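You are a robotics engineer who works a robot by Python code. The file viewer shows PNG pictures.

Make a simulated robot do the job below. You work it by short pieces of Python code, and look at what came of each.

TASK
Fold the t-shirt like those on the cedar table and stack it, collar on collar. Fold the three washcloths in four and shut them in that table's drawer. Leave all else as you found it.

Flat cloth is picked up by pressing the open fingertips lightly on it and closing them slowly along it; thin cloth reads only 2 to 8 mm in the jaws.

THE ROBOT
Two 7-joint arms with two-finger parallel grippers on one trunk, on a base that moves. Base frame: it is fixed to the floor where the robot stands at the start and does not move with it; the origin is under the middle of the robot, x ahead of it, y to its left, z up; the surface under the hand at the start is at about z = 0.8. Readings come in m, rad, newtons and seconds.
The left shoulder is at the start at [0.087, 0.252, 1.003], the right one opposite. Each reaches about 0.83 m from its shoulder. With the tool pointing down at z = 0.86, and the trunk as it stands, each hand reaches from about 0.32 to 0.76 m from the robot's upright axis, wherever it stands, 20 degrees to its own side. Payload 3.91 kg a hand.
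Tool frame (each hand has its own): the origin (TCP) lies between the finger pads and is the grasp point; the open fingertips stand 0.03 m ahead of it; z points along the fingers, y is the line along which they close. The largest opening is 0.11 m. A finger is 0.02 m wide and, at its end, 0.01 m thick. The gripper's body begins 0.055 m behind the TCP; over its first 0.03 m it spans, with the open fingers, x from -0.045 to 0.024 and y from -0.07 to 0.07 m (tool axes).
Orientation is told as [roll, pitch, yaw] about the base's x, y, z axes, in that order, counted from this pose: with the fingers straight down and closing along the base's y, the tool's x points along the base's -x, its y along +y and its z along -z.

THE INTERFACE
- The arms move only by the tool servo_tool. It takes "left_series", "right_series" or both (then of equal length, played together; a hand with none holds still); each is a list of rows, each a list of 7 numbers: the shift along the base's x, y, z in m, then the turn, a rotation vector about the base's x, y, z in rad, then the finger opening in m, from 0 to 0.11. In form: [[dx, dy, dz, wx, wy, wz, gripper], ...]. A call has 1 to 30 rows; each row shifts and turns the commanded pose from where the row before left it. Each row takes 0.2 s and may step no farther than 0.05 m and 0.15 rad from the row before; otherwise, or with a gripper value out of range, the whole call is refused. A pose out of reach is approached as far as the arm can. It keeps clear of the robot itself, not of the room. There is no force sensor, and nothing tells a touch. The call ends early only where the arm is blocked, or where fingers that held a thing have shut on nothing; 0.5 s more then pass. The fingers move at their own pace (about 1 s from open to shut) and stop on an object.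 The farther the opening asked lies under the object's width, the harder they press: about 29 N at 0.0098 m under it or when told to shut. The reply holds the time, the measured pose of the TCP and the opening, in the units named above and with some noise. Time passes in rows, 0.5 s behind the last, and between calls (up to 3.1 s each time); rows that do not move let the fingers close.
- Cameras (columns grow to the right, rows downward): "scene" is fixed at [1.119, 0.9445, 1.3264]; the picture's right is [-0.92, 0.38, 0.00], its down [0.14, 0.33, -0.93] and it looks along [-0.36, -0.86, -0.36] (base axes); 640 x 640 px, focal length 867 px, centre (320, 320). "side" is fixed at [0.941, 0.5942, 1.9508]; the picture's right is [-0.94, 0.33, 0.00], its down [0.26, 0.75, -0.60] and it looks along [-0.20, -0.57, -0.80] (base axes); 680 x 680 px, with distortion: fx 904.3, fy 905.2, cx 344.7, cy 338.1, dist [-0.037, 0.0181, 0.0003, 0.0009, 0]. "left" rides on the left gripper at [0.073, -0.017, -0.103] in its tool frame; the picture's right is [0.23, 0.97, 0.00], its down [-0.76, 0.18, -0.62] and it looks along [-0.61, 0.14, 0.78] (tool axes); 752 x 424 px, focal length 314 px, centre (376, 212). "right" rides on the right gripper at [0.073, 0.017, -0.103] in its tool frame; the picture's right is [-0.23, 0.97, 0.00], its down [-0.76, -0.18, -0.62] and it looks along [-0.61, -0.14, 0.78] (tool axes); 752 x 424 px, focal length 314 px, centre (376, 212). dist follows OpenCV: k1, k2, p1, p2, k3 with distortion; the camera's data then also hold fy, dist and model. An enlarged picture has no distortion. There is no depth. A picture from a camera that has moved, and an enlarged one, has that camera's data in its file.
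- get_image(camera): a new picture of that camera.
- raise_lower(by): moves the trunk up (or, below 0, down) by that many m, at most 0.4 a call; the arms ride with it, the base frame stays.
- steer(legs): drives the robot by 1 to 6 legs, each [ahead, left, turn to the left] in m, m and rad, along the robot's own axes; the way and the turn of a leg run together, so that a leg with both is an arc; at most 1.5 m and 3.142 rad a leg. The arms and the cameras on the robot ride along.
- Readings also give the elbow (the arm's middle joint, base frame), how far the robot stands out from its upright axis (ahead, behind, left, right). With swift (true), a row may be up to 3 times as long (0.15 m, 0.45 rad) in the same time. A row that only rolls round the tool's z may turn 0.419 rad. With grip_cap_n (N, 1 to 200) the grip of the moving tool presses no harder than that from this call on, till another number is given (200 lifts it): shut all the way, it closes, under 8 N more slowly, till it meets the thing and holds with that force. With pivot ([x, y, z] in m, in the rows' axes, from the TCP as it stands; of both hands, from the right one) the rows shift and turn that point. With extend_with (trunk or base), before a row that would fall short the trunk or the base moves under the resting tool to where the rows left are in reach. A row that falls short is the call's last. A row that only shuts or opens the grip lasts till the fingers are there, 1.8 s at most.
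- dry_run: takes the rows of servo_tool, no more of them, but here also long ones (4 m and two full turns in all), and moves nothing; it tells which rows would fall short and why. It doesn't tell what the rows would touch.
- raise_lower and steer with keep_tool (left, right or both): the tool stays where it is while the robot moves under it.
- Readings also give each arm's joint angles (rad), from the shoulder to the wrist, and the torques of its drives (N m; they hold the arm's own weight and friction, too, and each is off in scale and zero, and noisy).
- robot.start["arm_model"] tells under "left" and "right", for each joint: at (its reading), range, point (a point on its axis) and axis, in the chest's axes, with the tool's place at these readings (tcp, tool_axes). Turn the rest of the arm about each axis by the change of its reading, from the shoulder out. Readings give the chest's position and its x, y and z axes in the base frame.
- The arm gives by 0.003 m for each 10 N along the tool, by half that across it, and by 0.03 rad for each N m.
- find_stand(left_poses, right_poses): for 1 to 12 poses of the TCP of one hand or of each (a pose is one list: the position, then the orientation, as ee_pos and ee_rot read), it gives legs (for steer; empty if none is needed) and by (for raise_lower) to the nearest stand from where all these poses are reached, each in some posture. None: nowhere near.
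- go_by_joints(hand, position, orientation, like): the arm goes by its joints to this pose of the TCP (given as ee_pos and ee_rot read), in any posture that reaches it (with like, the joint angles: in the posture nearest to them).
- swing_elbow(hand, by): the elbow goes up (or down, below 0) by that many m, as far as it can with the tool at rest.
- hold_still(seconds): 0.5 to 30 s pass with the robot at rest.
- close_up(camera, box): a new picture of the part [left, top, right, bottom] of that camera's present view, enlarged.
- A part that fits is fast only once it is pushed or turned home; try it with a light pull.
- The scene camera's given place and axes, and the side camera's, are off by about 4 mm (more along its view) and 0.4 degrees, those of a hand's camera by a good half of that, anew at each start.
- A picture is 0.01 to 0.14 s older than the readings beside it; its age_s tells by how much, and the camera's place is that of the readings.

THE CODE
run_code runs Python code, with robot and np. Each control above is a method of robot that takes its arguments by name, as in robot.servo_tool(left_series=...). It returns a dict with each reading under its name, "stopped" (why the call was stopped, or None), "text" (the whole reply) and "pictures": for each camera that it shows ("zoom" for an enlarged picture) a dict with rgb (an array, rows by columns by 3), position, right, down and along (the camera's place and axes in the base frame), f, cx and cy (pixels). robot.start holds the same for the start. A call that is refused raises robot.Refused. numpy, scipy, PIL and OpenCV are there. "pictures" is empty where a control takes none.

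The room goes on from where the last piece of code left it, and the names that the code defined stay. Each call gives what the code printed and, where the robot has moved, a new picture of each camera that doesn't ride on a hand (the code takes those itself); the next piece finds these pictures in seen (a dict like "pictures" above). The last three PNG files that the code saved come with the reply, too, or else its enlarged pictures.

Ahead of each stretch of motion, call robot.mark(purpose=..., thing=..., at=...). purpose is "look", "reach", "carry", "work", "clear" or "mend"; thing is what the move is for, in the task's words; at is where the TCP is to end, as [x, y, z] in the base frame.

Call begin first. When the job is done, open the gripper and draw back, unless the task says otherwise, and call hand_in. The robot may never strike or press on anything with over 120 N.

Request:
begin()

```text
The code runs in /workdir/runs/start0.
clock: 0.0
left_ee_pos: [0.4517, 0.1417, 1.0132]
left_ee_rot: [-0.002, -0.005, 0.007]
left_width: 0.11
left_joint angles: [2.681, 0.627, -1.552, 1.866, -1.103, 1.737, -1.85]
left_joint torques: [17.73, -0.45, 9.71, -2.22, -0.02, 0.08, 0.07]
left_elbow: [0.3411, 0.4229, 1.1381]
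right_ee_pos: [0.4197, -0.2675, 1.0279]
right_ee_rot: [-0.002, 0.005, 0.0]
right_width: 0.11
right_joint angles: [0.262, 2.34, 0.745, 1.998, 2.318, -1.485, 0.819]
right_joint torques: [10.33, 6.42, 6.04, -4.89, 0.18, 0.0, 0.03]
right_elbow: [0.194, -0.477, 1.2249]
trunk travel left (down, up): [-0.262, 0.252]
robot x, y, heading: [0.0006, 0.0033, -0.005]
stands out: [0.5, 0.32, 0.48, 0.56]
chest position: [0.0707, -0.0001, 1.0146]
chest axes: [[0.8132, 0.0, -0.582], [0.0, 1.0, 0.0], [0.582, 0.0, 0.8132]]
at 0 s; pictures: scene, side
```

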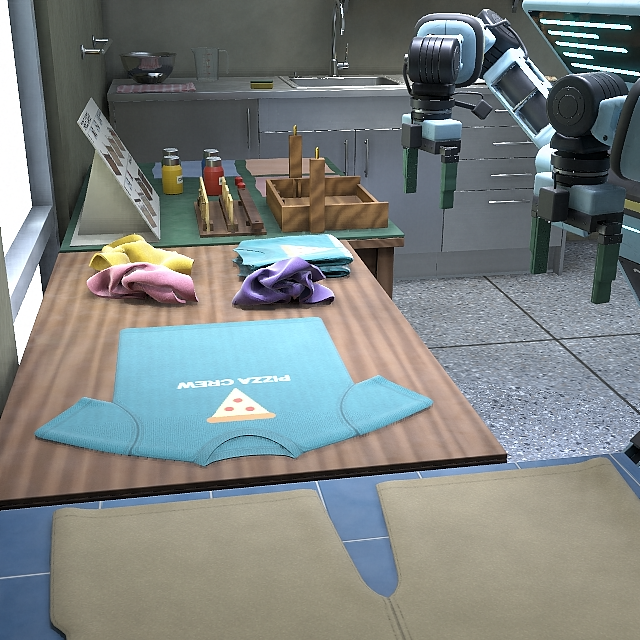

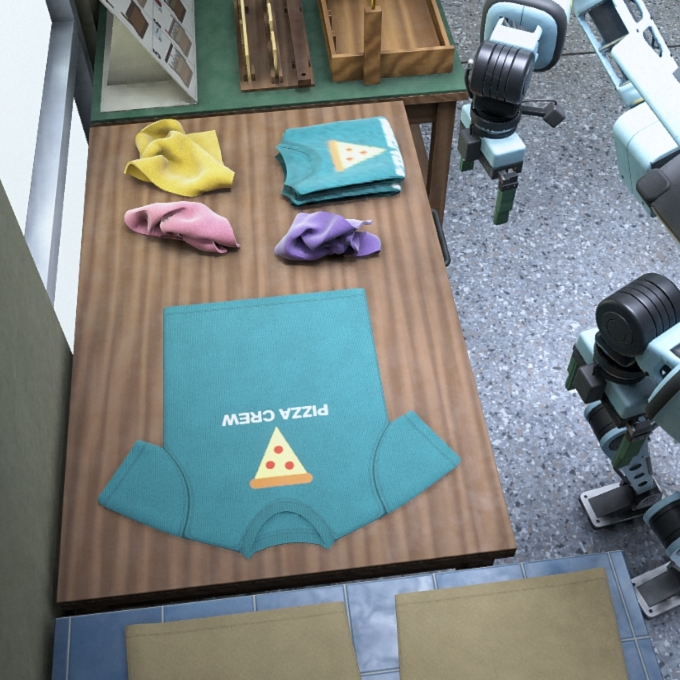

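```python
import numpy as np, cv2, json
from PIL import Image
print({k:(v if k not in('pictures','text') else None) for k,v in robot.start.items()})
for k,v in robot.start['pictures'].items():
    print(k,{a:b for a,b in v.items() if a!='rgb'})
L=robot.get_image(camera='left'); R=robot.get_image(camera='right')
print(L['pictures'].keys())
Image.fromarray(L['pictures']['left']['rgb']).save('l.png')
Image.fromarray(R['pictures']['right']['rgb']).save('r.png')
z=robot.close_up(camera='side',box=[250,90,470,310])
Image.fromarray(z['pictures']['zoom']['rgb']).save('z.png')
print({a:b for a,b in z['pictures']['zoom'].items() if a!='rgb'})
```

```text
{'stopped': None, 'text': None, 'clock': 0.0, 'left_ee_pos': [0.4517, 0.1417, 1.0132], 'left_ee_rot': [-0.002, -0.005, 0.007], 'left_width': 0.11, 'left_joint angles': [2.681, 0.627, -1.552, 1.866, -1.103, 1.737, -1.85], 'left_joint torques': [17.73, -0.45, 9.71, -2.22, -0.02, 0.08, 0.07], 'left_elbow': [0.3411, 0.4229, 1.1381], 'right_ee_pos': [0.4197, -0.2675, 1.0279], 'right_ee_rot': [-0.002, 0.005, 0.0], 'right_width': 0.11, 'right_joint angles': [0.262, 2.34, 0.745, 1.998, 2.318, -1.485, 0.819], 'right_joint torques': [10.33, 6.42, 6.04, -4.89, 0.18, 0.0, 0.03], 'right_elbow': [0.194, -0.477, 1.2249], 'trunk travel left (down, up)': [-0.262, 0.252], 'robot x, y, heading': [0.0006, 0.0033, -0.005], 'stands out': [0.5, 0.32, 0.48, 0.56], 'chest position': [0.0707, -0.0001, 1.0146], 'chest axes': [[0.8132, 0.0, -0.582], [0.0, 1.0, 0.0], [0.582, 0.0, 0.8132]], 'pictures': None, 'arm_model': {'left': {'at': [2.68013, 0.62588, -1.55142, 1.86628, -1.10287, 1.73713, -1.85057], 'range': [[-1.15192, 2.96706], [-0.40143, 2.56563], [-2.56563, 2.56563], [0.03491, 2.51327], [-2.86234, 2.86234], [-2.00713, 2.00713], [-3.00197, 3.00197]], 'point':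 [[0.02, 0.182, 0.0], [0.02, 0.252, 0.0], [0.056, 0.3105, 0.0725], [0.1474, 0.4227, 0.2575], [0.1724, 0.3394, 0.3123], [0.1991, 0.1418, 0.3747], [0.2313, 0.1418, 0.3302]], 'axis': [[0.0, -1.0, 0.0], [-0.8954, 0.0, 0.4452], [-0.3608, -0.5858, -0.7257], [0.9003, -0.0157, -0.4349], [-0.1277, 0.9458, -0.2986], [0.7774, 0.2824, 0.562], [-0.5862, 0.0015, 0.8101]], 'slides': [False, False, False, False, False, False, False], 'tcp': [0.3105, 0.1415, 0.2208], 'tool_axes': [[-0.8101, -0.0066, -0.5862], [-0.0044, 1.0, -0.0051], [0.5862, -0.0015, -0.8101]]}, 'right': {'at': [0.26232, 2.34066, 0.74491, 1.9991, 2.3178, -1.4851, 0.81804], 'range': [[-1.15192, 2.96706], [-0.40143, 2.56563], [-2.56563, 2.56563], [0.03491, 2.51327], [-2.86234, 2.86234], [-2.00713, 2.00713], [-3.00197, 3.00197]], 'point': [[0.02, -0.182, 0.0], [0.02, -0.252, 0.0], [0.002, -0.3237, 0.0671], [-0.0226, -0.4768, 0.2435], [0.0393, -0.419, 0.3018], [0.1659, -0.2671, 0.369], [0.1977, -0.2672, 0.3241]], 'axis': [[0.0, -1.0, 0.0], [-0.9658, 0.0, -0.2594], [-0.1805, -0.718, 0.6722], [-0.7916, 0.5117, 0.3339], [0.606, 0.7274, 0.322], [0.5953, -0.6831, 0.4231], [0.5777, -0.0022, -0.8163]], 'slides': [False, False, False, False, False, False, False], 'tcp': [0.2757, -0.2675, 0.2139], 'tool_axes': [[-0.8163, -0.0008, -0.5777], [0.0006, 1.0, -0.0022], [0.5777, -0.0022, -0.8163]]}}}
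scene {'position': array([1.119 , 0.9445, 1.3264]), 'right': array([-0.9241,  0.3822,  0.    ]), 'down': array([ 0.1366,  0.3304, -0.9339]), 'along': array([-0.3569, -0.863 , -0.3575]), 'f': 866.7, 'cx': 320.0, 'cy': 320.0, 'age_s': 0.039}
right {'position': array([ 0.3469, -0.2503,  1.13  ]), 'right': array([ 0.2257,  0.9742, -0.0038]), 'down': array([ 0.7658, -0.175 ,  0.6187]), 'along': array([ 0.6021, -0.1426, -0.7856]), 'f': 313.7, 'cx': 376.0, 'cy': 212.0, 'age_s': 0.052}
left {'position': array([0.3791, 0.1248, 1.1144]), 'right': array([-0.2342,  0.9721, -0.0028]), 'down': array([0.7577, 0.1844, 0.626 ]), 'along': array([ 0.6091,  0.1445, -0.7798]), 'f': 313.7, 'cx': 376.0, 'cy': 212.0, 'age_s': 0.031}
side {'position': array([0.941 , 0.5942, 1.9508]), 'right': array([-0.9433,  0.3321,  0.    ]), 'down': array([ 0.2645,  0.7515, -0.6044]), 'along': array([-0.2007, -0.5701, -0.7967]), 'f': 904.3, 'cx': 344.7, 'cy': 338.1, 'fy': 905.2, 'dist': array([-0.037 ,  0.0181,  0.0003,  0.0009,  0.    ]), 'model': 'radial', 'age_s': 0.035}
dict_keys(['left'])
{'position': array([0.941 , 0.5942, 1.9508]), 'right': array([-0.9433,  0.3321,  0.    ]), 'down': array([ 0.2645,  0.7515, -0.6044]), 'along': array([-0.2007, -0.5701, -0.7967]), 'f': 2786.6, 'cx': 292.8, 'cy': 766.3, 'age_s': 0.035}
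at 0 s; pictures: l.png, r.png, z.png
```

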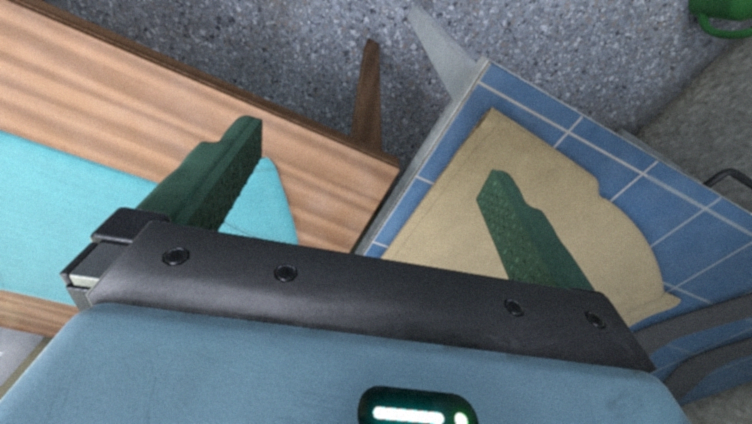

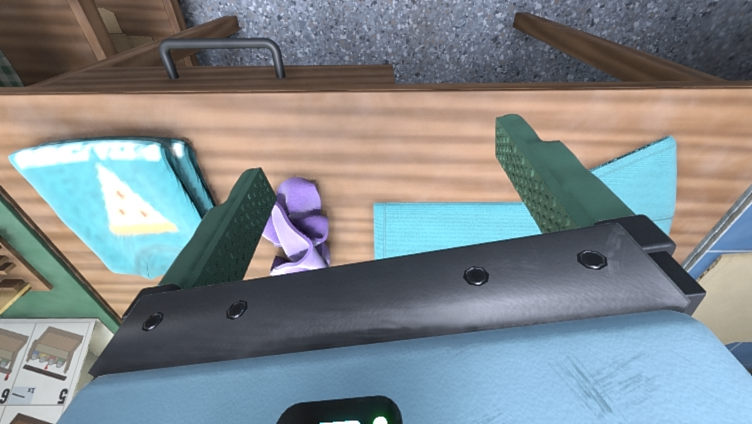

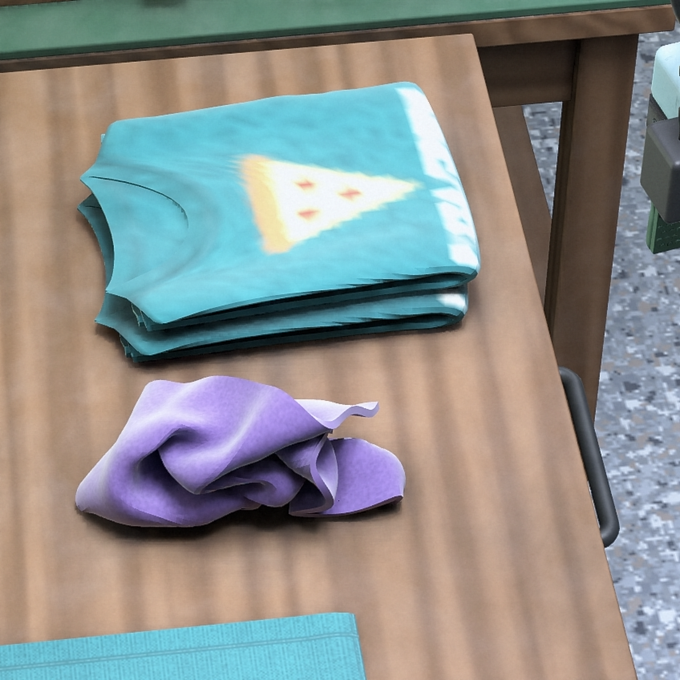

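```python
def ray(cam,u,v):
    if 'dist' in cam and cam.get('dist') is not None:
        K=np.array([[cam['f'],0,cam['cx']],[0,cam.get('fy',cam['f']),cam['cy']],[0,0,1]])
        p=cv2.undistortPoints(np.array([[[u,v]]],float),K,np.array(cam['dist'],float))[0,0]
    else:
        p=[(u-cam['cx'])/cam['f'],(v-cam['cy'])/cam['f']]
    d=np.array(cam['along'])+p[0]*np.array(cam['right'])+p[1]*np.array(cam['down'])
    return np.array(cam['position'],float),d/np.linalg.norm(d)
def onz(cam,u,v,z):
    o,d=ray(cam,u,v); return o+d*(z-o[2])/d[2]
def proj(cam,P):
    P=np.atleast_2d(np.array(P,float))-np.array(cam['position'])
    x=P@np.array(cam['right']);y=P@np.array(cam['down']);z=P@np.array(cam['along'])
    a=x/z;b=y/z
    if cam.get('dist') is not None:
        k1,k2,p1,p2,k3=cam['dist'];r2=a*a+b*b;f=1+k1*r2+k2*r2*r2+k3*r2**3
        a,b=a*f+2*p1*a*b+p2*(r2+2*a*a),b*f+p1*(r2+2*b*b)+2*p2*a*b
    return np.stack([cam['cx']+cam['f']*a,cam['cy']+cam.get('fy',cam['f'])*b],-1)
def tri(*obs):
    A=np.zeros((3,3));b=np.zeros(3)
    rs=[ray(*o) for o in obs]
    for o,d in rs:
        M=np.eye(3)-np.outer(d,d);A+=M;b+=M@o
    P=np.linalg.solve(A,b)
    return P,[round(float(np.linalg.norm(np.cross(P-o,d))),4) for o,d in rs]
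np.set_printoptions(precision=4,suppress=True)
S0=robot.start['pictures']
def zoom(cam,box,name):
    z=robot.close_up(camera=cam,box=box)['pictures']['zoom']
    Image.fromarray(z['rgb']).save(name); return z
sc,sd,rc,lc=S0['scene'],S0['side'],S0['right'],S0['left']
print('corner near-left',tri((sc,507,454),(sd,516,548)))
print('hem a',tri((sc,322,317),(sd,364,288),(rc,374,203)))
print('hem b',tri((sc,120,329),(sd,164,308)))
print('sleeve a',tri((sc,432,400),(sd,461,459)))
print('sleeve a2',tri((sc,380,375),(sd,412,410)))
print('sleeve b',tri((sc,35,433),(sd,98,502)))
print('far corner',tri((sc,58,253),(sd,90,127)))
def ortho(cam,z,x0,x1,y0,y1,res=0.0015,name=None,grid=0.05):
    # picture up = +x, picture left = +y
    xs=np.arange(x1,x0,-res);ys=np.arange(y1,y0,-res)
    X,Y=np.meshgrid(xs,ys,indexing='ij')
    uv=proj(cam,np.stack([X.ravel(),Y.ravel(),np.full(X.size,z)],1)).astype(np.float32)
    im=cv2.remap(np.ascontiguousarray(cam['rgb']),uv[:,0].reshape(X.shape),uv[:,1].reshape(X.shape),cv2.INTER_CUBIC)
    raw=im.copy()
    if grid:
        ov=im.copy()
        for x in np.arange(np.ceil(x0/grid)*grid,x1,grid):
            r=int(round((x1-x)/res));cv2.line(ov,(0,r),(im.shape[1],r),(255,255,255),1)
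        for y in np.arange(np.ceil(y0/grid)*grid,y1,grid):
            c=int(round((y1-y)/res));cv2.line(ov,(c,0),(c,im.shape[0]),(255,255,255),1)
        im=cv2.addWeighted(ov,0.3,im,0.7,0)
        for x in np.arange(np.ceil(x0/grid)*grid,x1,grid):
            r=int(round((x1-x)/res));cv2.putText(im,'%.2f'%x,(0,r-2),0,0.38,(255,255,0),1)
        for y in np.arange(np.ceil(y0/grid)*grid,y1,grid):
            c=int(round((y1-y)/res));cv2.putText(im,'%.2f'%y,(c-14,im.shape[0]-4),0,0.33,(255,255,0),1)
    if name: Image.fromarray(im).save(name)
    return raw
```

```text
corner near-left (array([0.5551, 0.1842, 0.8018]), [0.005, 0.005])
hem a (array([ 0.5884, -0.313 ,  0.8051]), [0.0075, 0.0008, 0.0072])
hem b (array([ 0.9157, -0.3765,  0.8135]), [0.0051, 0.0051])
sleeve a (array([0.574 , 0.0365, 0.8105]), [0.0063, 0.0063])
sleeve a2 (array([ 0.6066, -0.0624,  0.8112]), [0.0031, 0.0031])
sleeve b (array([ 1.0776, -0.0644,  0.8141]), [0.0039, 0.0039])
far corner (array([ 0.9541, -0.8733,  0.8087]), [0.0054, 0.0054])
at 0 s; pictures: none, as the robot has not moved
```

```python
ortho(sd,0.805,0.3,1.25,-1.0,0.3,name='o1.png')
ortho(sc,0.805,0.3,1.25,-1.0,0.3,name='o2.png')
zoom('scene',[215,215,375,325],'z.png')
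```

```text
at 0 s; pictures: o1.png, o2.png, z.png
```

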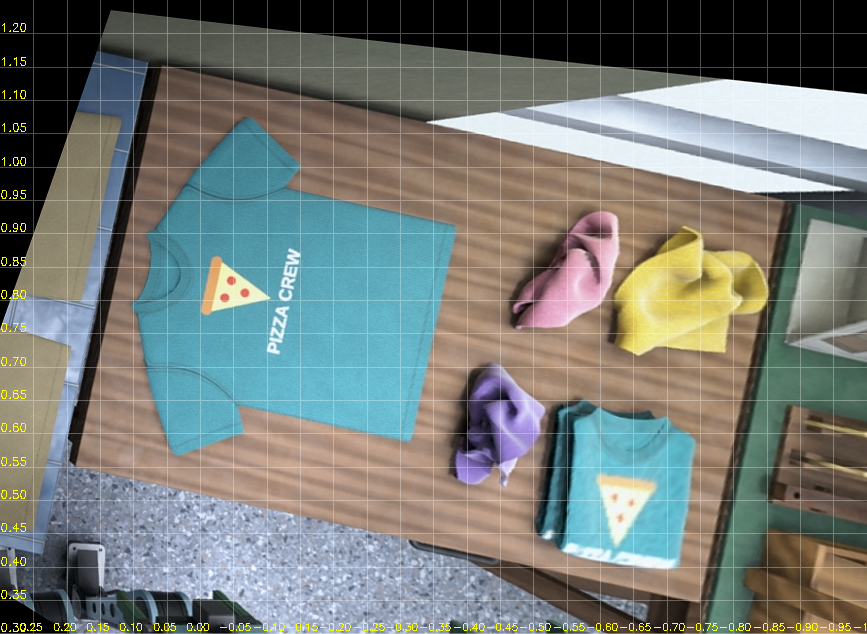

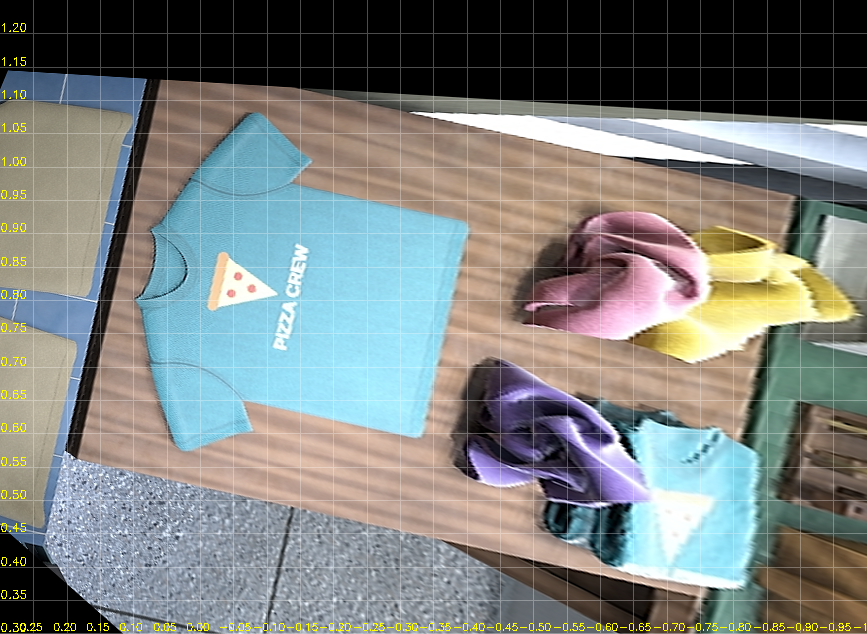

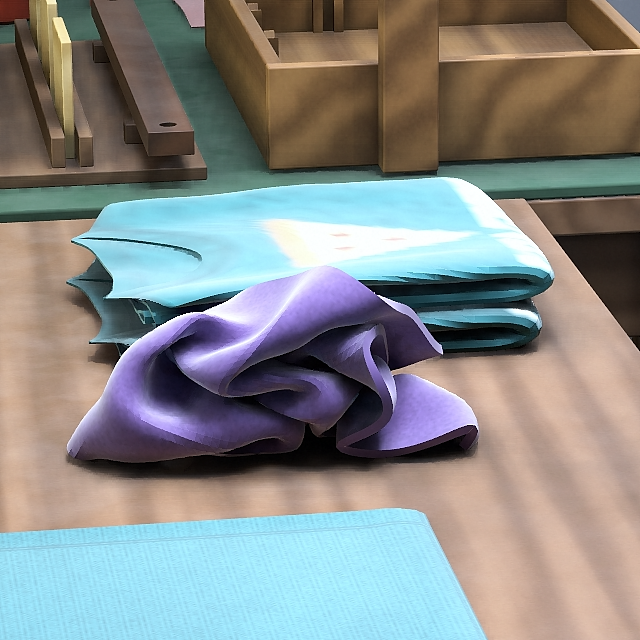

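```python
zoom('side',[265,105,415,215],'z1.png')
zoom('scene',[170,380,340,490],'z2.png')
zoom('right',[0,100,230,290],'z3.png')
```

```text
at 0 s; pictures: z1.png, z2.png, z3.png
```

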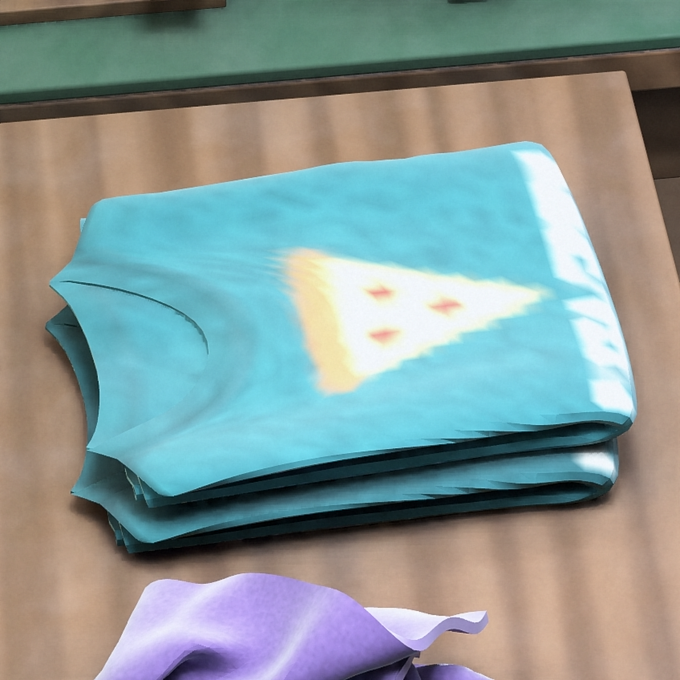

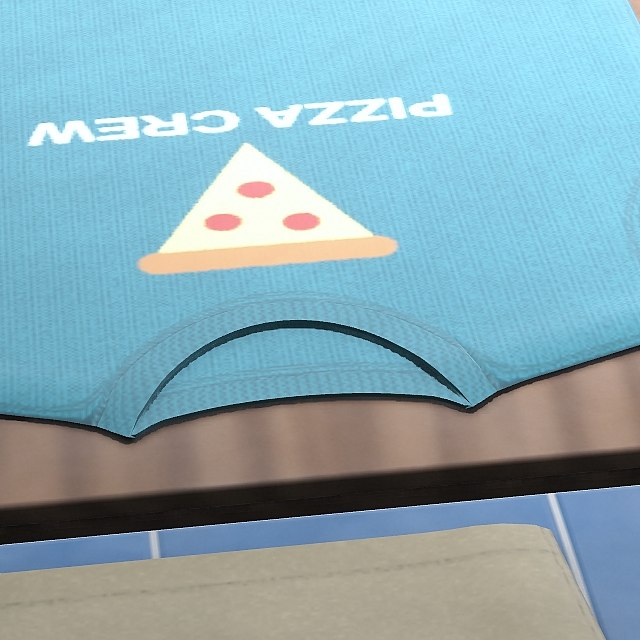

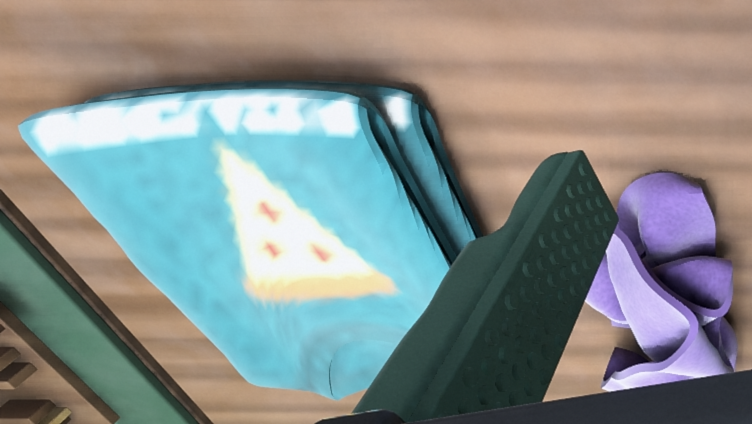

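```python
zoom('side',[110,110,260,260],'z1.png')
zoom('scene',[75,215,215,325],'z2.png')
zoom('right',[20,0,420,130],'z3.png')
```

```text
at 0 s; pictures: z1.png, z2.png, z3.png
```

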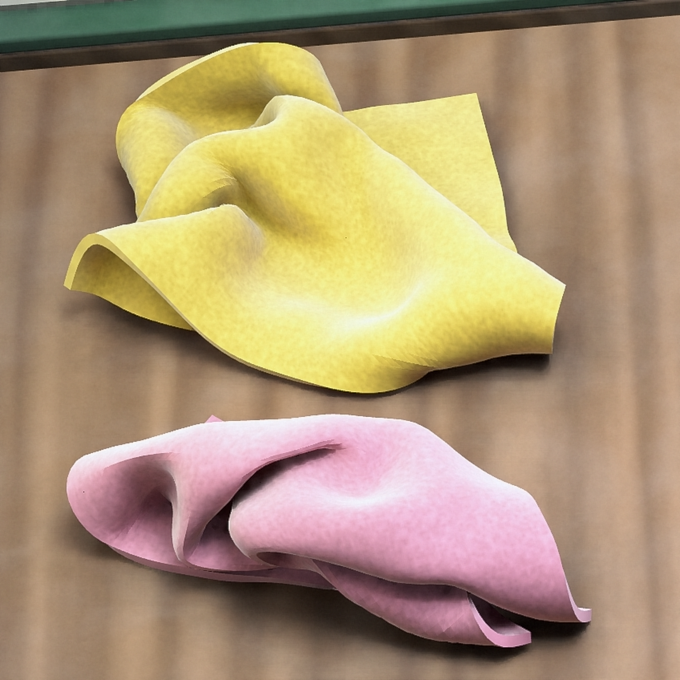

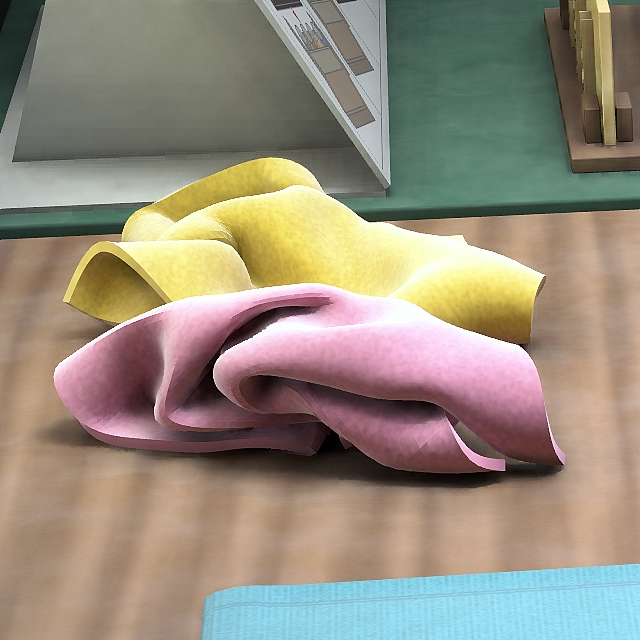

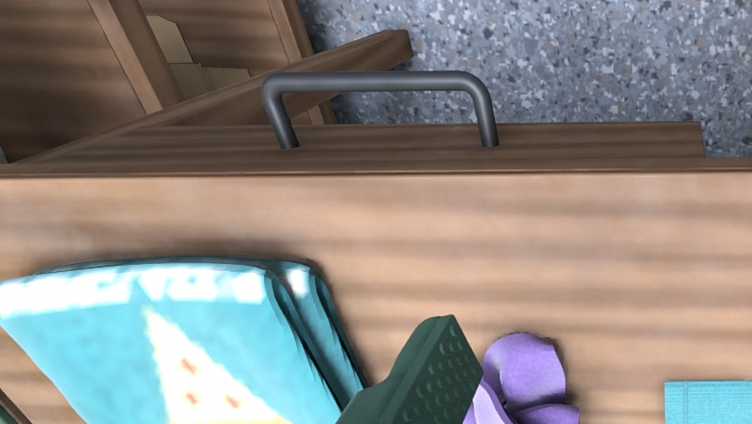

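```python
def crop(cam,uv,r=16,s=8):
    z=robot.close_up(camera=cam,box=[int(uv[0]-r),int(uv[1]-r),int(uv[0]+r),int(uv[1]+r)])['pictures']['zoom']
    return z
pts={'cornerNL':dict(scene=(507,454),side=(516,548),left=(400,162)),
 'hemN':dict(scene=(322,317),side=(364,288),right=(374,203)),
 'hemF':dict(scene=(120,329),side=(164,308)),
 'slN':dict(scene=(432,400),side=(461,459),right=(676,137)),
 'slF':dict(scene=(35,433),side=(98,502)),
 'cornerFR':dict(scene=(58,253),side=(90,127)),
 'dot':dict(scene=(238,400),side=(279,450)),
 }
Z={}
tiles=[]
for n,o in pts.items():
    for c,uv in o.items():
        z=crop(c,uv); Z[n,c]=z
        im=cv2.resize(z['rgb'],(200,int(200*z['rgb'].shape[0]/z['rgb'].shape[1])),interpolation=cv2.INTER_AREA)
        t=np.zeros((200,200,3),np.uint8); t[:min(200,im.shape[0])]=im[:200]
        cv2.putText(t,n+' '+c,(2,12),0,0.45,(255,255,0),1); tiles.append(t)
        print(n,c,z['rgb'].shape,end='; ')
while len(tiles)%5: tiles.append(np.zeros((200,200,3),np.uint8))
Image.fromarray(np.vstack([np.hstack(tiles[i:i+5]) for i in range(0,len(tiles),5)])).save('m.png')
```

```text
cornerNL scene (640, 640, 3); cornerNL side (680, 680, 3); cornerNL left (424, 752, 3); hemN scene (640, 640, 3); hemN side (680, 680, 3); hemN right (424, 752, 3); hemF scene (640, 640, 3); hemF side (680, 680, 3); slN scene (640, 640, 3); slN side (680, 680, 3); slN right (424, 752, 3); slF scene (640, 640, 3); slF side (680, 680, 3); cornerFR scene (640, 640, 3); cornerFR side (680, 680, 3); dot scene (640, 640, 3); dot side (680, 680, 3);
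at 0 s; pictures: m.png
```

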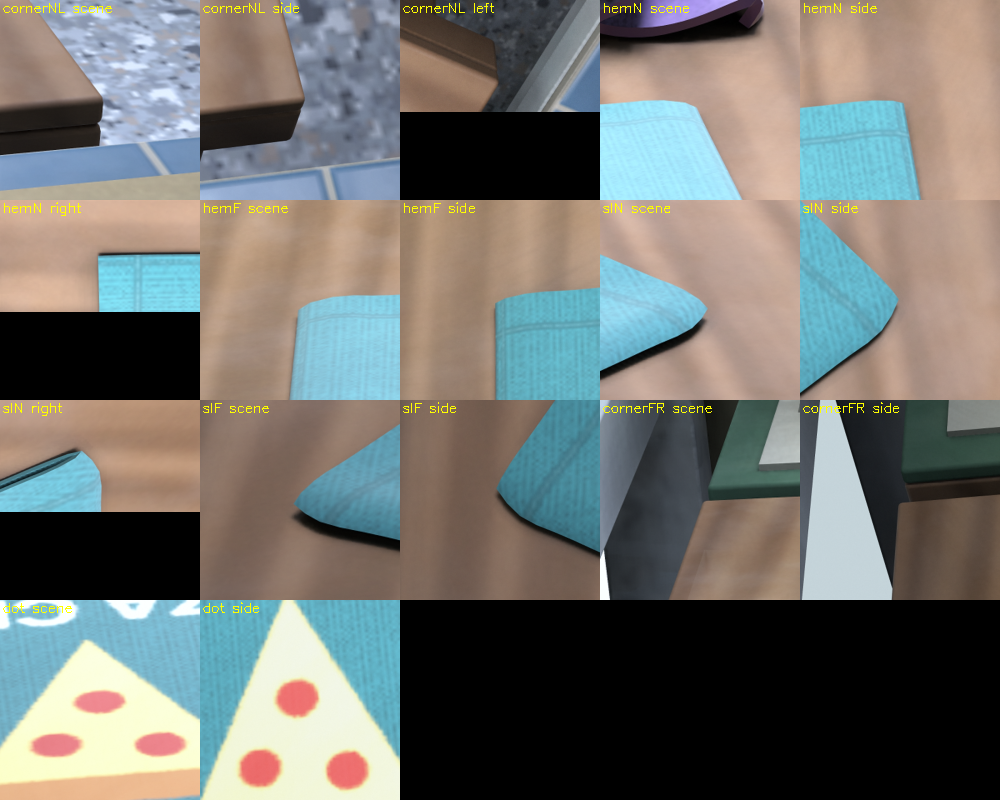

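```python
from scipy.spatial.transform import Rotation as Rot
R0=np.diag([-1.,1,-1])
def Rtool(rpy): return Rot.from_euler('xyz',rpy).as_matrix()@R0
def tipcorners(pos,rpy,w):
    Rm=Rtool(rpy);out=[]
    for s in(-1,1):
        for yy in (w/2,w/2+0.01):
            for xx in(-0.01,0.01): out.append(np.array(pos)+Rm@np.array([xx,s*yy,0.03]))
    return np.array(out)
st=robot.start
tiles=[];ZF={}
for h in('left','right'):
    T=tipcorners(st[h+'_ee_pos'],st[h+'_ee_rot'],0.11)
    for c in('scene','side'):
        for k in(0,1):
            uv=proj(S0[c],T[4*k:4*k+4].mean(0))[0]
            if not(20<uv[0]<620 and 20<uv[1]<620) and c=='scene': continue
            z=crop(c,uv,20); ZF[h,c,k]=z
            im=z['rgb'].copy()
            for p in proj(z,T[4*k:4*k+4]): cv2.circle(im,(int(p[0]),int(p[1])),4,(255,0,0),-1)
            t=cv2.resize(im,(250,250),interpolation=cv2.INTER_AREA);cv2.putText(t,f'{h} {c} {k}',(2,12),0,0.45,(255,255,0),1);tiles.append(t)
while len(tiles)%4: tiles.append(np.zeros((250,250,3),np.uint8))
Image.fromarray(np.vstack([np.hstack(tiles[i:i+4]) for i in range(0,len(tiles),4)])).save('m.png')
```

```text
at 0 s; pictures: m.png
```

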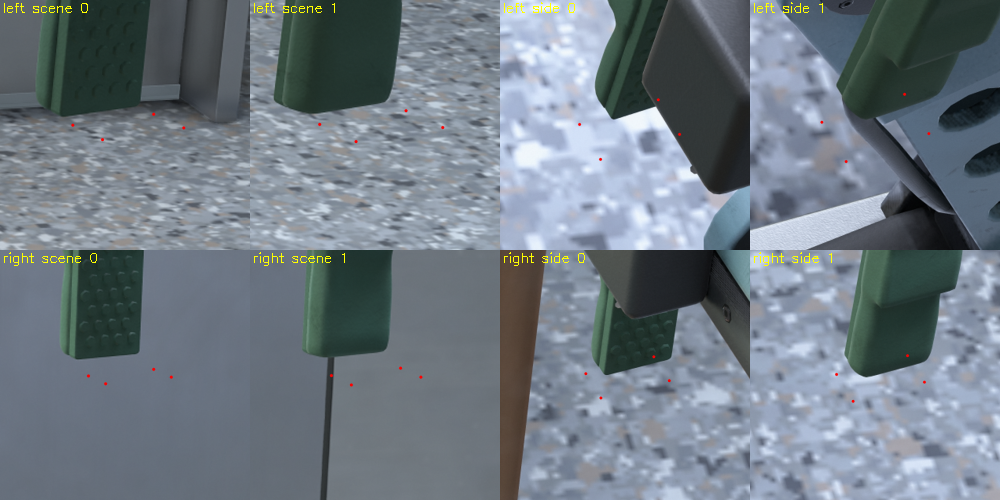

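```python
from scipy.optimize import least_squares
def corr(cam,p):
    c=dict(cam);Rm=Rot.from_rotvec(p[3:6]).as_matrix()
    c['position']=np.array(cam['position'])+p[:3]
    for k in('right','down','along'): c[k]=Rm@np.array(cam[k])
    return c
ob=[] # name, camname, zoomcam, uv
def add(n,zn,c,t):
    z=Z[zn,c];s=z['rgb'].shape[1]/200; ob.append((n,c,z,np.array(t)*s))
add('cNL','cornerNL','scene',(102,97));add('cNL','cornerNL','side',(103,100));add('cNL','cornerNL','left',(98,79))
add('hemN','hemN','scene',(97,107));add('hemN','hemN','side',(103,103));add('hemN','hemN','right',(99,55))
add('hemF','hemF','scene',(99,109));add('hemF','hemF','side',(96,104))
add('slN','slN','scene',(107,110));add('slN','slN','side',(98,100));add('slN','slN','right',(80,50))
add('slF','slF','scene',(96,101));add('slF','slF','side',(98,90))
add('cFR','cornerFR','scene',(104,101));add('cFR','cornerFR','side',(99,103))
for i,(a,b) in enumerate([((100,101),(97,98)),((56,145),(60,168)),((160,144),(147,170))]):
    add('d%d'%i,'dot','scene',a);add('d%d'%i,'dot','side',b)
fo={('left','scene',0):(-41,-23),('left','scene',1):(-47,-25),('right','scene',0):(-30,-24),('right','scene',1):(-30,-26),
    ('left','side',0):(12,-40),('left','side',1):(15,-39),('right','side',0):(3,-23),('right','side',1):(7,-22)}
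fob=[]
for (h,c,k),d in fo.items():
    T=tipcorners(st[h+'_ee_pos'],st[h+'_ee_rot'],0.11)[4*k:4*k+4].mean(0);z=ZF[h,c,k]
    fob.append((h,c,z,T,proj(z,T)[0]+np.array(d)*z['rgb'].shape[1]/250))
names=sorted({o[0] for o in ob});cams=['scene','side','left','right']
P0=np.array([onz(*[(o[2],*o[3]) for o in ob if o[0]==n][1],0.805)[:2] for n in names])
def unpack(x):
    return {c:x[6*i:6*i+6] for i,c in enumerate(cams)},{'left':x[24:27],'right':x[27:30]},x[30],x[31:].reshape(-1,2)
hz={'cNL':0,'cFR':0,'hemN':0.004,'hemF':0.004,'slN':0.004,'slF':0.004,'d0':0.007,'d1':0.007,'d2':0.007}
def res(x):
    C,H,zt,P=unpack(x);r=[]
    for n,c,z,uv in ob:
        p=C[c].copy()
        if c in H: p[:3]+=H[c]
        X=np.r_[P[names.index(n)],zt+hz[n]]
        d=np.linalg.norm(X-z['position'])
        r+=list((proj(corr(z,p),X)[0]-uv)/z['f']*d/0.0012)
    for h,c,z,T,uv in fob:
        d=np.linalg.norm(T-z['position'])
        r+=list((proj(corr(z,C[c]),T+H[h])[0]-uv)/z['f']*d/0.001)
    for c in cams:
        s=1 if c in('scene','side') else 0.55
        r+=list(C[c][:3]/(0.004*s))+list(C[c][3:]/(0.006*s))
    for h in H: r+=list(H[h]/0.0025)
    return np.array(r)
sol=least_squares(res,np.r_[np.zeros(30),0.805,P0.ravel()])
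CC,HH,zt,PP=unpack(sol.x)
print(CC,HH,zt);print(dict(zip(names,PP)));print(np.round(sol.fun,1))
print('sd zt',np.sqrt(np.linalg.inv(sol.jac.T@sol.jac)[30,30]))
```

```text
{'scene': array([-0.0001,  0.0041,  0.0002,  0.0046,  0.0019, -0.0034]), 'side': array([ 0.0014, -0.0004, -0.0034,  0.0007, -0.0037, -0.0037]), 'left': array([-0.0001, -0.0013, -0.0003, -0.001 ,  0.0002, -0.0005]), 'right': array([ 0.0017,  0.0001,  0.0017,  0.0002, -0.0021,  0.0002])} {'left': array([-0.0016, -0.0032, -0.0004]), 'right': array([0.0011, 0.0018, 0.0017])} 0.7979725628820447
{'cFR': array([ 0.9497, -0.8773]), 'cNL': array([0.5543, 0.1891]), 'd0': array([ 0.8147, -0.0621]), 'd1': array([ 0.8332, -0.0419]), 'd2': array([ 0.8076, -0.032 ]), 'hemF': array([ 0.9142, -0.3793]), 'hemN': array([ 0.5895, -0.3081]), 'slF': array([ 1.0776, -0.0726]), 'slN': array([0.5714, 0.0391])}
[ 0.1  1.   0.  -0.2 -0.3 -0.1  0.1 -0.   0.3 -0.1 -0.   0.5 -0.   0.1
  0.  -0.   0.1  0.2 -0.1 -0.2  0.1  0.  -0.2  0.8  0.2 -0.5 -0.   0.2
  0.  -0.1 -0.1 -0.6  0.1  0.3  0.  -0.7 -0.   0.3 -0.  -0.7 -0.   0.3
  0.1 -0.2  0.1 -0.1  0.1 -0.2 -0.2  0.3 -0.1  0.7 -0.3 -0.2  0.1  0.
 -0.2 -0.3 -0.   1.   0.   0.8  0.3 -0.6  0.3 -0.1 -0.9  0.1 -0.6 -0.6
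 -0.  -0.6 -0.2 -0.3  0.1 -0.2  0.8  0.   0.8  0.1 -0.6  0.1 -0.6 -1.3
 -0.2  0.4  0.7  0.7]
sd zt 0.002105072698310302
at 0 s; pictures: none, as the robot has not moved
```

```python
ZT=0.799
def fix(cam,name):
    if name in('scene','side'): return corr(cam,CC[name])
    return cam
def getcam(name,box=None):
    if box is None: c=robot.get_image(camera=name)['pictures'][name]
    else: c=robot.close_up(camera=name,box=[int(b) for b in box])['pictures']['zoom']
    return fix(c,name)
sdc=fix(sd,'side');scc=fix(sc,'scene');rcc=corr(rc,CC['right']+np.r_[HH['right'],0,0,0])
cNL=np.array([0.5543,0.1891]); cNR=onz(sdc,402,100,ZT)[:2]
ev=(cNL-cNR)/np.linalg.norm(cNL-cNR); eu=np.array([ev[1],-ev[0]]); TH=np.arctan2(eu[1],eu[0])
print(cNR,np.linalg.norm(cNL-cNR),np.degrees(TH))
def W(a,b,h=0.0): 
    p=cNL+a*eu+b*ev; return np.array([p[0],p[1],ZT+h])
def T_(P):
    P=np.array(P,float); d=P[...,:2]-cNL
    return np.stack([d@eu,d@ev,P[...,2]-ZT],-1)
def top(cam,a0,a1,b0,b1,h=0.004,res=0.001,name=None,grid=0.05,marks=()):
    As=np.arange(a1,a0,-res);Bs=np.arange(b1,b0,-res)
    A,B=np.meshgrid(As,Bs,indexing='ij')
    P=np.zeros((A.size,3));P[:,:2]=cNL+A.ravel()[:,None]*eu+B.ravel()[:,None]*ev;P[:,2]=ZT+h
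    uv=proj(cam,P).astype(np.float32)
    im=cv2.remap(np.ascontiguousarray(cam['rgb']),uv[:,0].reshape(A.shape),uv[:,1].reshape(A.shape),cv2.INTER_CUBIC)
    if grid:
        ov=im.copy()
        ga=np.arange(np.ceil(a0/grid)*grid,a1,grid);gb=np.arange(np.ceil(b0/grid)*grid,b1,grid)
        for x in ga: r=int(round((a1-x)/res));cv2.line(ov,(0,r),(im.shape[1],r),(255,255,255),1)
        for y in gb: c=int(round((b1-y)/res));cv2.line(ov,(c,0),(c,im.shape[0]),(255,255,255),1)
        im=cv2.addWeighted(ov,0.3,im,0.7,0)
        for x in ga: r=int(round((a1-x)/res));cv2.putText(im,'%.2f'%x,(0,r-2),0,0.38,(255,255,0),1)
        for y in gb: c=int(round((b1-y)/res));cv2.putText(im,'%.2f'%y,(c-18,im.shape[0]-4),0,0.36,(255,255,0),1)
    for m in marks: cv2.circle(im,(int(round((b1-m[1])/res)),int(round((a1-m[0])/res))),3,(255,0,0),-1)
    if name: Image.fromarray(im).save(name)
    return im
top(sdc,-0.1,0.68,-1.02,0.06,res=0.001,name='t.png')
# stack corners, handle
z1=getcam('side',[265,105,415,215]); z2=getcam('scene',[215,215,375,325]); z3=corr(robot.close_up(camera='right',box=[0,100,230,290])['pictures']['zoom'],CC['right']+np.r_[HH['right'],0,0,0])
for n,o in dict(collarR=((z1,48,287),(z2,71,239)),collarL=((z1,87,449),(z2,104,297)),tip=((z1,549,293),(z3,218,143)),lowcollL=((z1,70,492),(z2,88,342))).items():
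    P,e=tri(*o);print(n,T_(P),e)
z4=corr(robot.close_up(camera='right',box=[20,0,420,130])['pictures']['zoom'],CC['right']+np.r_[HH['right'],0,0,0])
z5=getcam('side',[250,90,470,310])
for n,o in dict(hR=((z4,272,84),(z5,573,380)),hL=((z4,476,82),(z5,611,535))).items():
    P,e=tri(*o);print(n,T_(P),e)
print('robot',T_([0,0,0]))
```

```text
[ 0.3479 -0.746 ] 0.9576210217103365 -12.443841498322081
collarR [ 0.262  -0.8094  0.0323] [0.0001, 0.0001]
collarL [ 0.2544 -0.714   0.0311] [0.0, 0.0]
tip [ 0.0614 -0.7753  0.0365] [0.0003, 0.0003]
lowcollL [ 0.2625 -0.7139  0.0091] [0.0001, 0.0001]
hR [-0.0316 -0.7308 -0.0927] [0.0012, 0.0012]
hL [-0.0306 -0.5989 -0.0923] [0.0001, 0.0001]
robot [-0.5005 -0.3041 -0.799 ]
at 0 s; pictures: t.png
```

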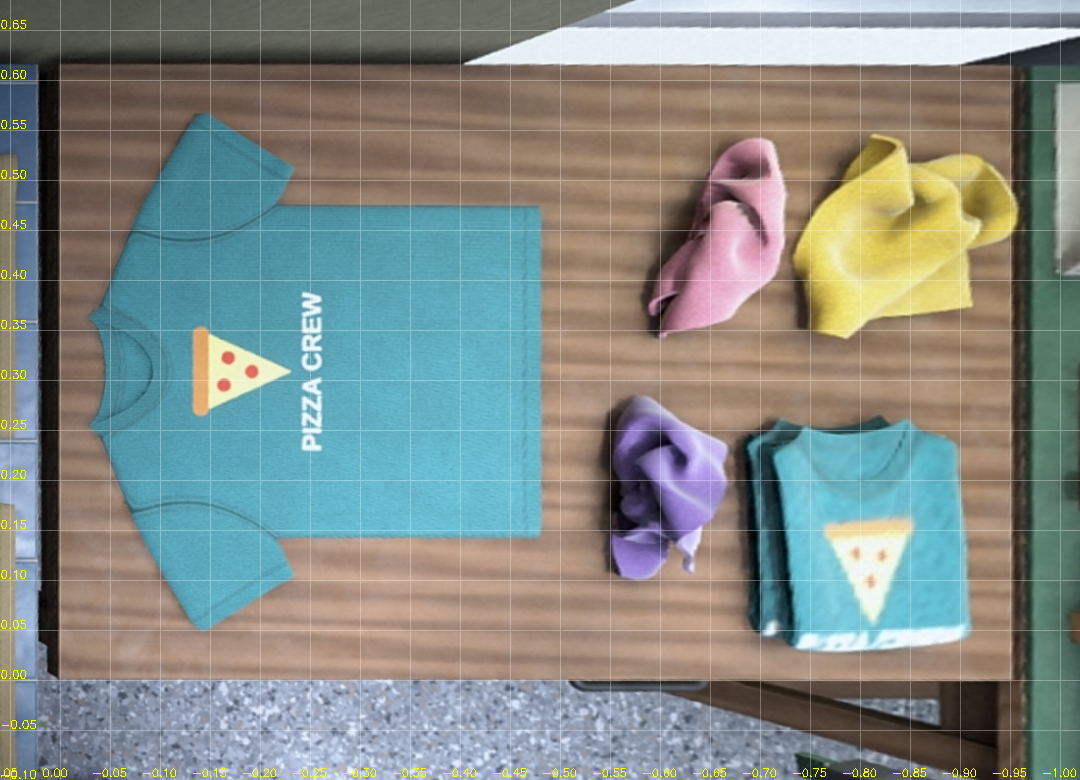

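```python
top(z1,-0.02,0.32,-0.95,-0.62,h=0.035,res=0.0005,name='t.png')
AM=robot.start['arm_model']
def fk(hand,q,chest_p,chest_R):
    m=AM[hand];Rm=np.eye(3);t=np.zeros(3);pts=[];axs=[]
    for i in range(7):
        p=np.array(m['point'][i]);a=np.array(m['axis'][i]);a=a/np.linalg.norm(a)
        pts.append(Rm@p+t);axs.append(Rm@a)
        Ri=Rot.from_rotvec(a*(q[i]-m['at'][i])).as_matrix()
        t=Rm@(p-Ri@p)+t;Rm=Rm@Ri
    tcp=Rm@np.array(m['tcp'])+t;Rt=Rm@np.array(m['tool_axes']).T
    return chest_p+chest_R@tcp,chest_R@Rt,np.array([chest_p+chest_R@p for p in pts]),np.array([chest_R@a for a in axs])
def chest(r): return np.array(r['chest position']),np.array(r['chest axes']).T
for h in('left','right'):
    p,Rm,pts_,ax_=fk(h,st[h+'_joint angles'],*chest(st));print(p,st[h+'_ee_pos'],Rm,pts_,sep='\n')
def pose(P,yaw=0,pitch=0,roll=0): return list(map(float,P))+[roll,pitch,yaw+TH]
r=robot.find_stand(left_poses=[pose(W(0.22,-0.08,0.03)),pose(W(0.5,-0.08,0.03)),pose(W(0.2,-0.08,0.4))],right_poses=[pose(W(0.22,-0.46,0.03)),pose(W(0.5,-0.46,0.03)),pose(W(0.2,-0.46,0.4))])
print(r['text'])
top(lc,-0.4,0.3,-0.2,0.6,h=0,res=0.001,name='t2.png')
```

```text
[0.4519 0.1418 1.0137]
[0.4517, 0.1417, 1.0132]
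[[-0.9999 -0.0086  0.0059]
 [-0.0086  1.     -0.0018]
 [-0.0059 -0.0019 -0.9999]]
[[0.087  0.1819 1.003 ]
 [0.087  0.2519 1.003 ]
 [0.1583 0.3105 1.041 ]
 [0.3402 0.4229 1.1383]
 [0.3925 0.3397 1.1684]
 [0.4508 0.1422 1.2037]
 [0.4511 0.1422 1.1487]]
[ 0.4197 -0.2677  1.0282]
[0.4197, -0.2675, 1.0279]
[[-1.      0.0012 -0.0051]
 [ 0.0012  1.     -0.0009]
 [ 0.0051 -0.0008 -1.    ]]
[[ 0.087  -0.1821  1.003 ]
 [ 0.087  -0.2521  1.003 ]
 [ 0.1114 -0.3238  1.0679]
 [ 0.1941 -0.4771  1.2256]
 [ 0.2784 -0.4194  1.2371]
 [ 0.4206 -0.2676  1.2183]
 [ 0.4203 -0.2676  1.1632]]
legs: None
by: None
at 0 s; pictures: scene, side, t.png, t2.png
```

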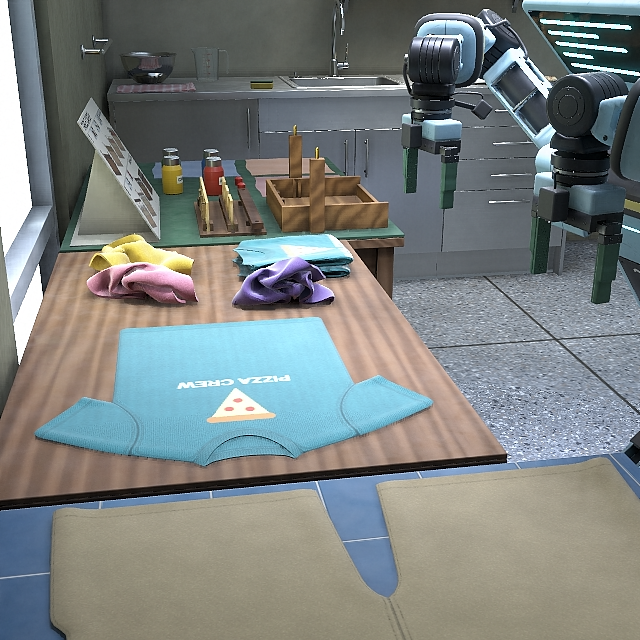

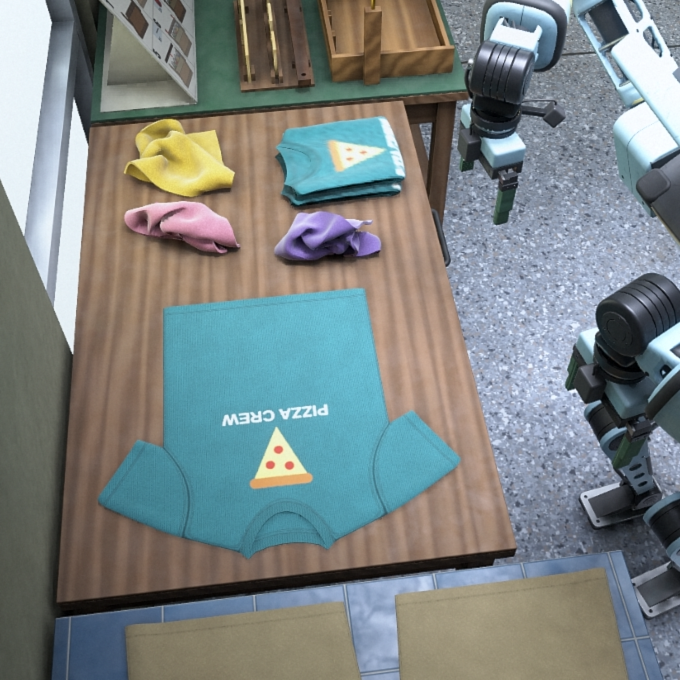

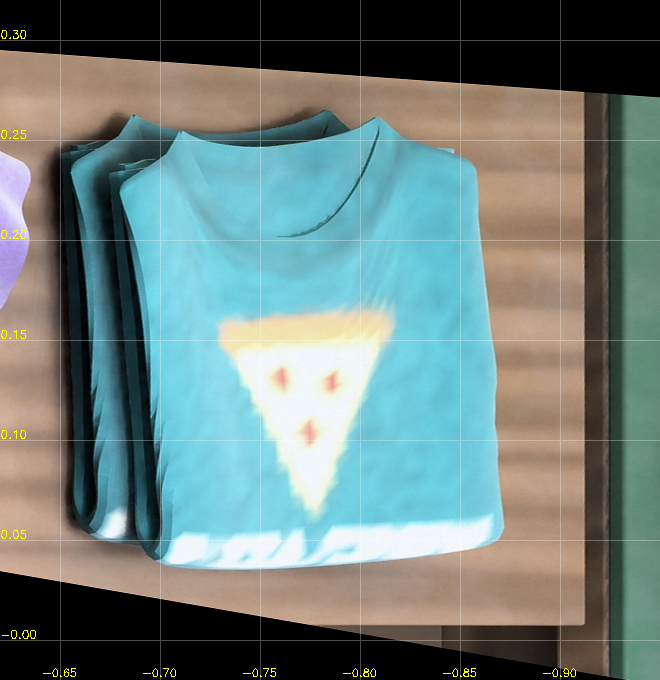

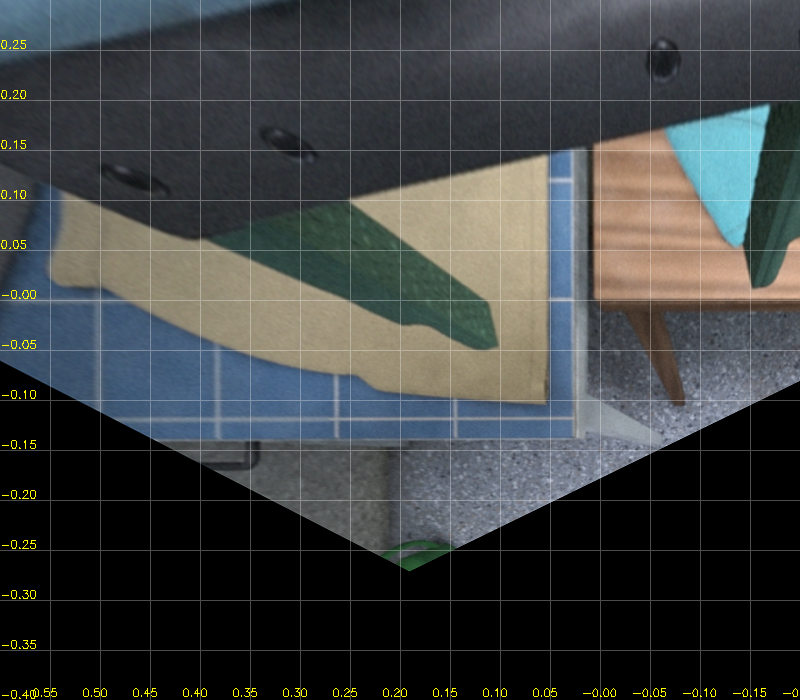

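```python
LO=np.array([r[0] for r in AM['left']['range']]);HI=np.array([r[1] for r in AM['left']['range']])
def ik(hand,P,Rm,q0,cp,cR,w=0.02,qref=None):
    qref=np.array(q0 if qref is None else qref)
    def f(q):
        p,Rr,_,_=fk(hand,q,cp,cR)
        return np.r_[(p-P)*10,Rot.from_matrix(Rr@Rm.T).as_rotvec()*2,w*(q-qref)]
    s=least_squares(f,np.clip(q0,LO+0.03,HI-0.03),bounds=(LO+0.02,HI-0.02))
    return s.x,np.linalg.norm(s.fun[:3])/10,np.linalg.norm(s.fun[3:6])/2
def Rz(t): return Rot.from_euler('z',t).as_matrix()
def ori(yaw=0,tilt=0,tdir=0):
    # table-frame degrees; yaw about vertical, then fingers leaned by tilt toward table direction tdir (0=+a, 90=+b)
    d=TH+np.radians(tdir);ax=np.array([np.sin(d),-np.cos(d),0])
    return Rot.from_rotvec(ax*np.radians(tilt)).as_matrix()@Rz(TH+np.radians(yaw))@R0
def rpy(Rm): return Rot.from_matrix(Rm@R0.T).as_euler('xyz').tolist()
def chest_at(a,b,hd=0,r=st):
    x,y,h=r['robot x, y, heading'];cp,cR=chest(r)
    D=Rz(TH+np.radians(hd)-h);o=W(a,b);o[2]=0
    return o+D@(cp-np.array([x,y,0])),D@cR
print(ori(0,30)[:,2])
cp,cR=chest_at(-0.28,-0.265)
rng=np.random.default_rng(0)
for h,P,Rm in (('left',W(0.396,-0.07,0.03),ori(-90)),('right',W(0.396,-0.46,0.03),ori(90))):
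    print(h,'from present',ik(h,P,Rm,st[h+'_joint angles'],cp,cR))
    for i in range(8):
        q,e,er=ik(h,P,Rm,rng.uniform(LO,HI),cp,cR,w=0.005)
        if e<0.002: print(q.round(2),T_(fk(h,q,cp,cR)[2][3]))
d=robot.dry_run(left_series=[[0.2,0.05,-0.1,0,0,-1.57,0.05]],right_series=[[0.2,0.05,-0.1,0,0,1.57,0.05]])
print(d['text']);print(d.keys())
```

```text
[ 0.4883 -0.1077 -0.866 ]
left from present (array([ 2.7763,  0.332 , -2.5456,  1.7429, -1.7661,  0.6505, -2.982 ]), np.float64(0.0506774172061633), np.float64(0.6042689125602744))
[ 2.6   0.17 -2.55  0.97 -0.66  1.19  1.97] [0.1181 0.0261 0.3134]
[ 2.6  -0.38  2.55  0.98 -2.39 -1.21 -1.82] [ 0.1046 -0.1223  0.3074]
[ 2.6  -0.38  2.54  0.98 -2.39 -1.21 -1.82] [ 0.1045 -0.1226  0.3071]
[ 1.85  0.19 -0.65  0.98 -2.4   1.99  2.  ] [0.1239 0.0317 0.1158]
right from present (array([-0.9239,  2.5456,  1.5689,  1.3299,  1.5737, -1.4394, -0.8307]), np.float64(0.03173844219115378), np.float64(0.14949705093905047))
[ 1.88  0.24 -0.77  0.99  0.88 -1.95 -1.08] [ 0.1271 -0.5781  0.1251]
[ 2.37  0.36 -1.9   0.99 -1.28  1.44  2.17] [ 0.1267 -0.6075  0.2509]
[ 2.61 -0.38  2.55  0.98  0.75  1.21  1.33] [ 0.1055 -0.4101  0.3081]
[ 2.61 -0.38  2.55  0.98 -2.39 -1.21 -1.81] [ 0.1055 -0.4101  0.3082]
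left hand would fall short: row 1 (row 1: joint 7 at its end (1 is at the shoulder); short by 0.101 m and 0.698 rad; another posture of the arm reaches the last pose; with extend_with the robot looks for a place from which the rows are in reach)
right hand would fall short: row 1 (row 1: joint 2 at its end (1 is at the shoulder); short by 0.009 m and 0.07 rad; another posture of the arm reaches the last pose; with extend_with the robot looks for a place from which the rows are in reach)
dict_keys(['stopped', 'text', 'left hand would fall short', 'right hand would fall short', 'pictures'])
at 0 s; pictures: scene, side
```

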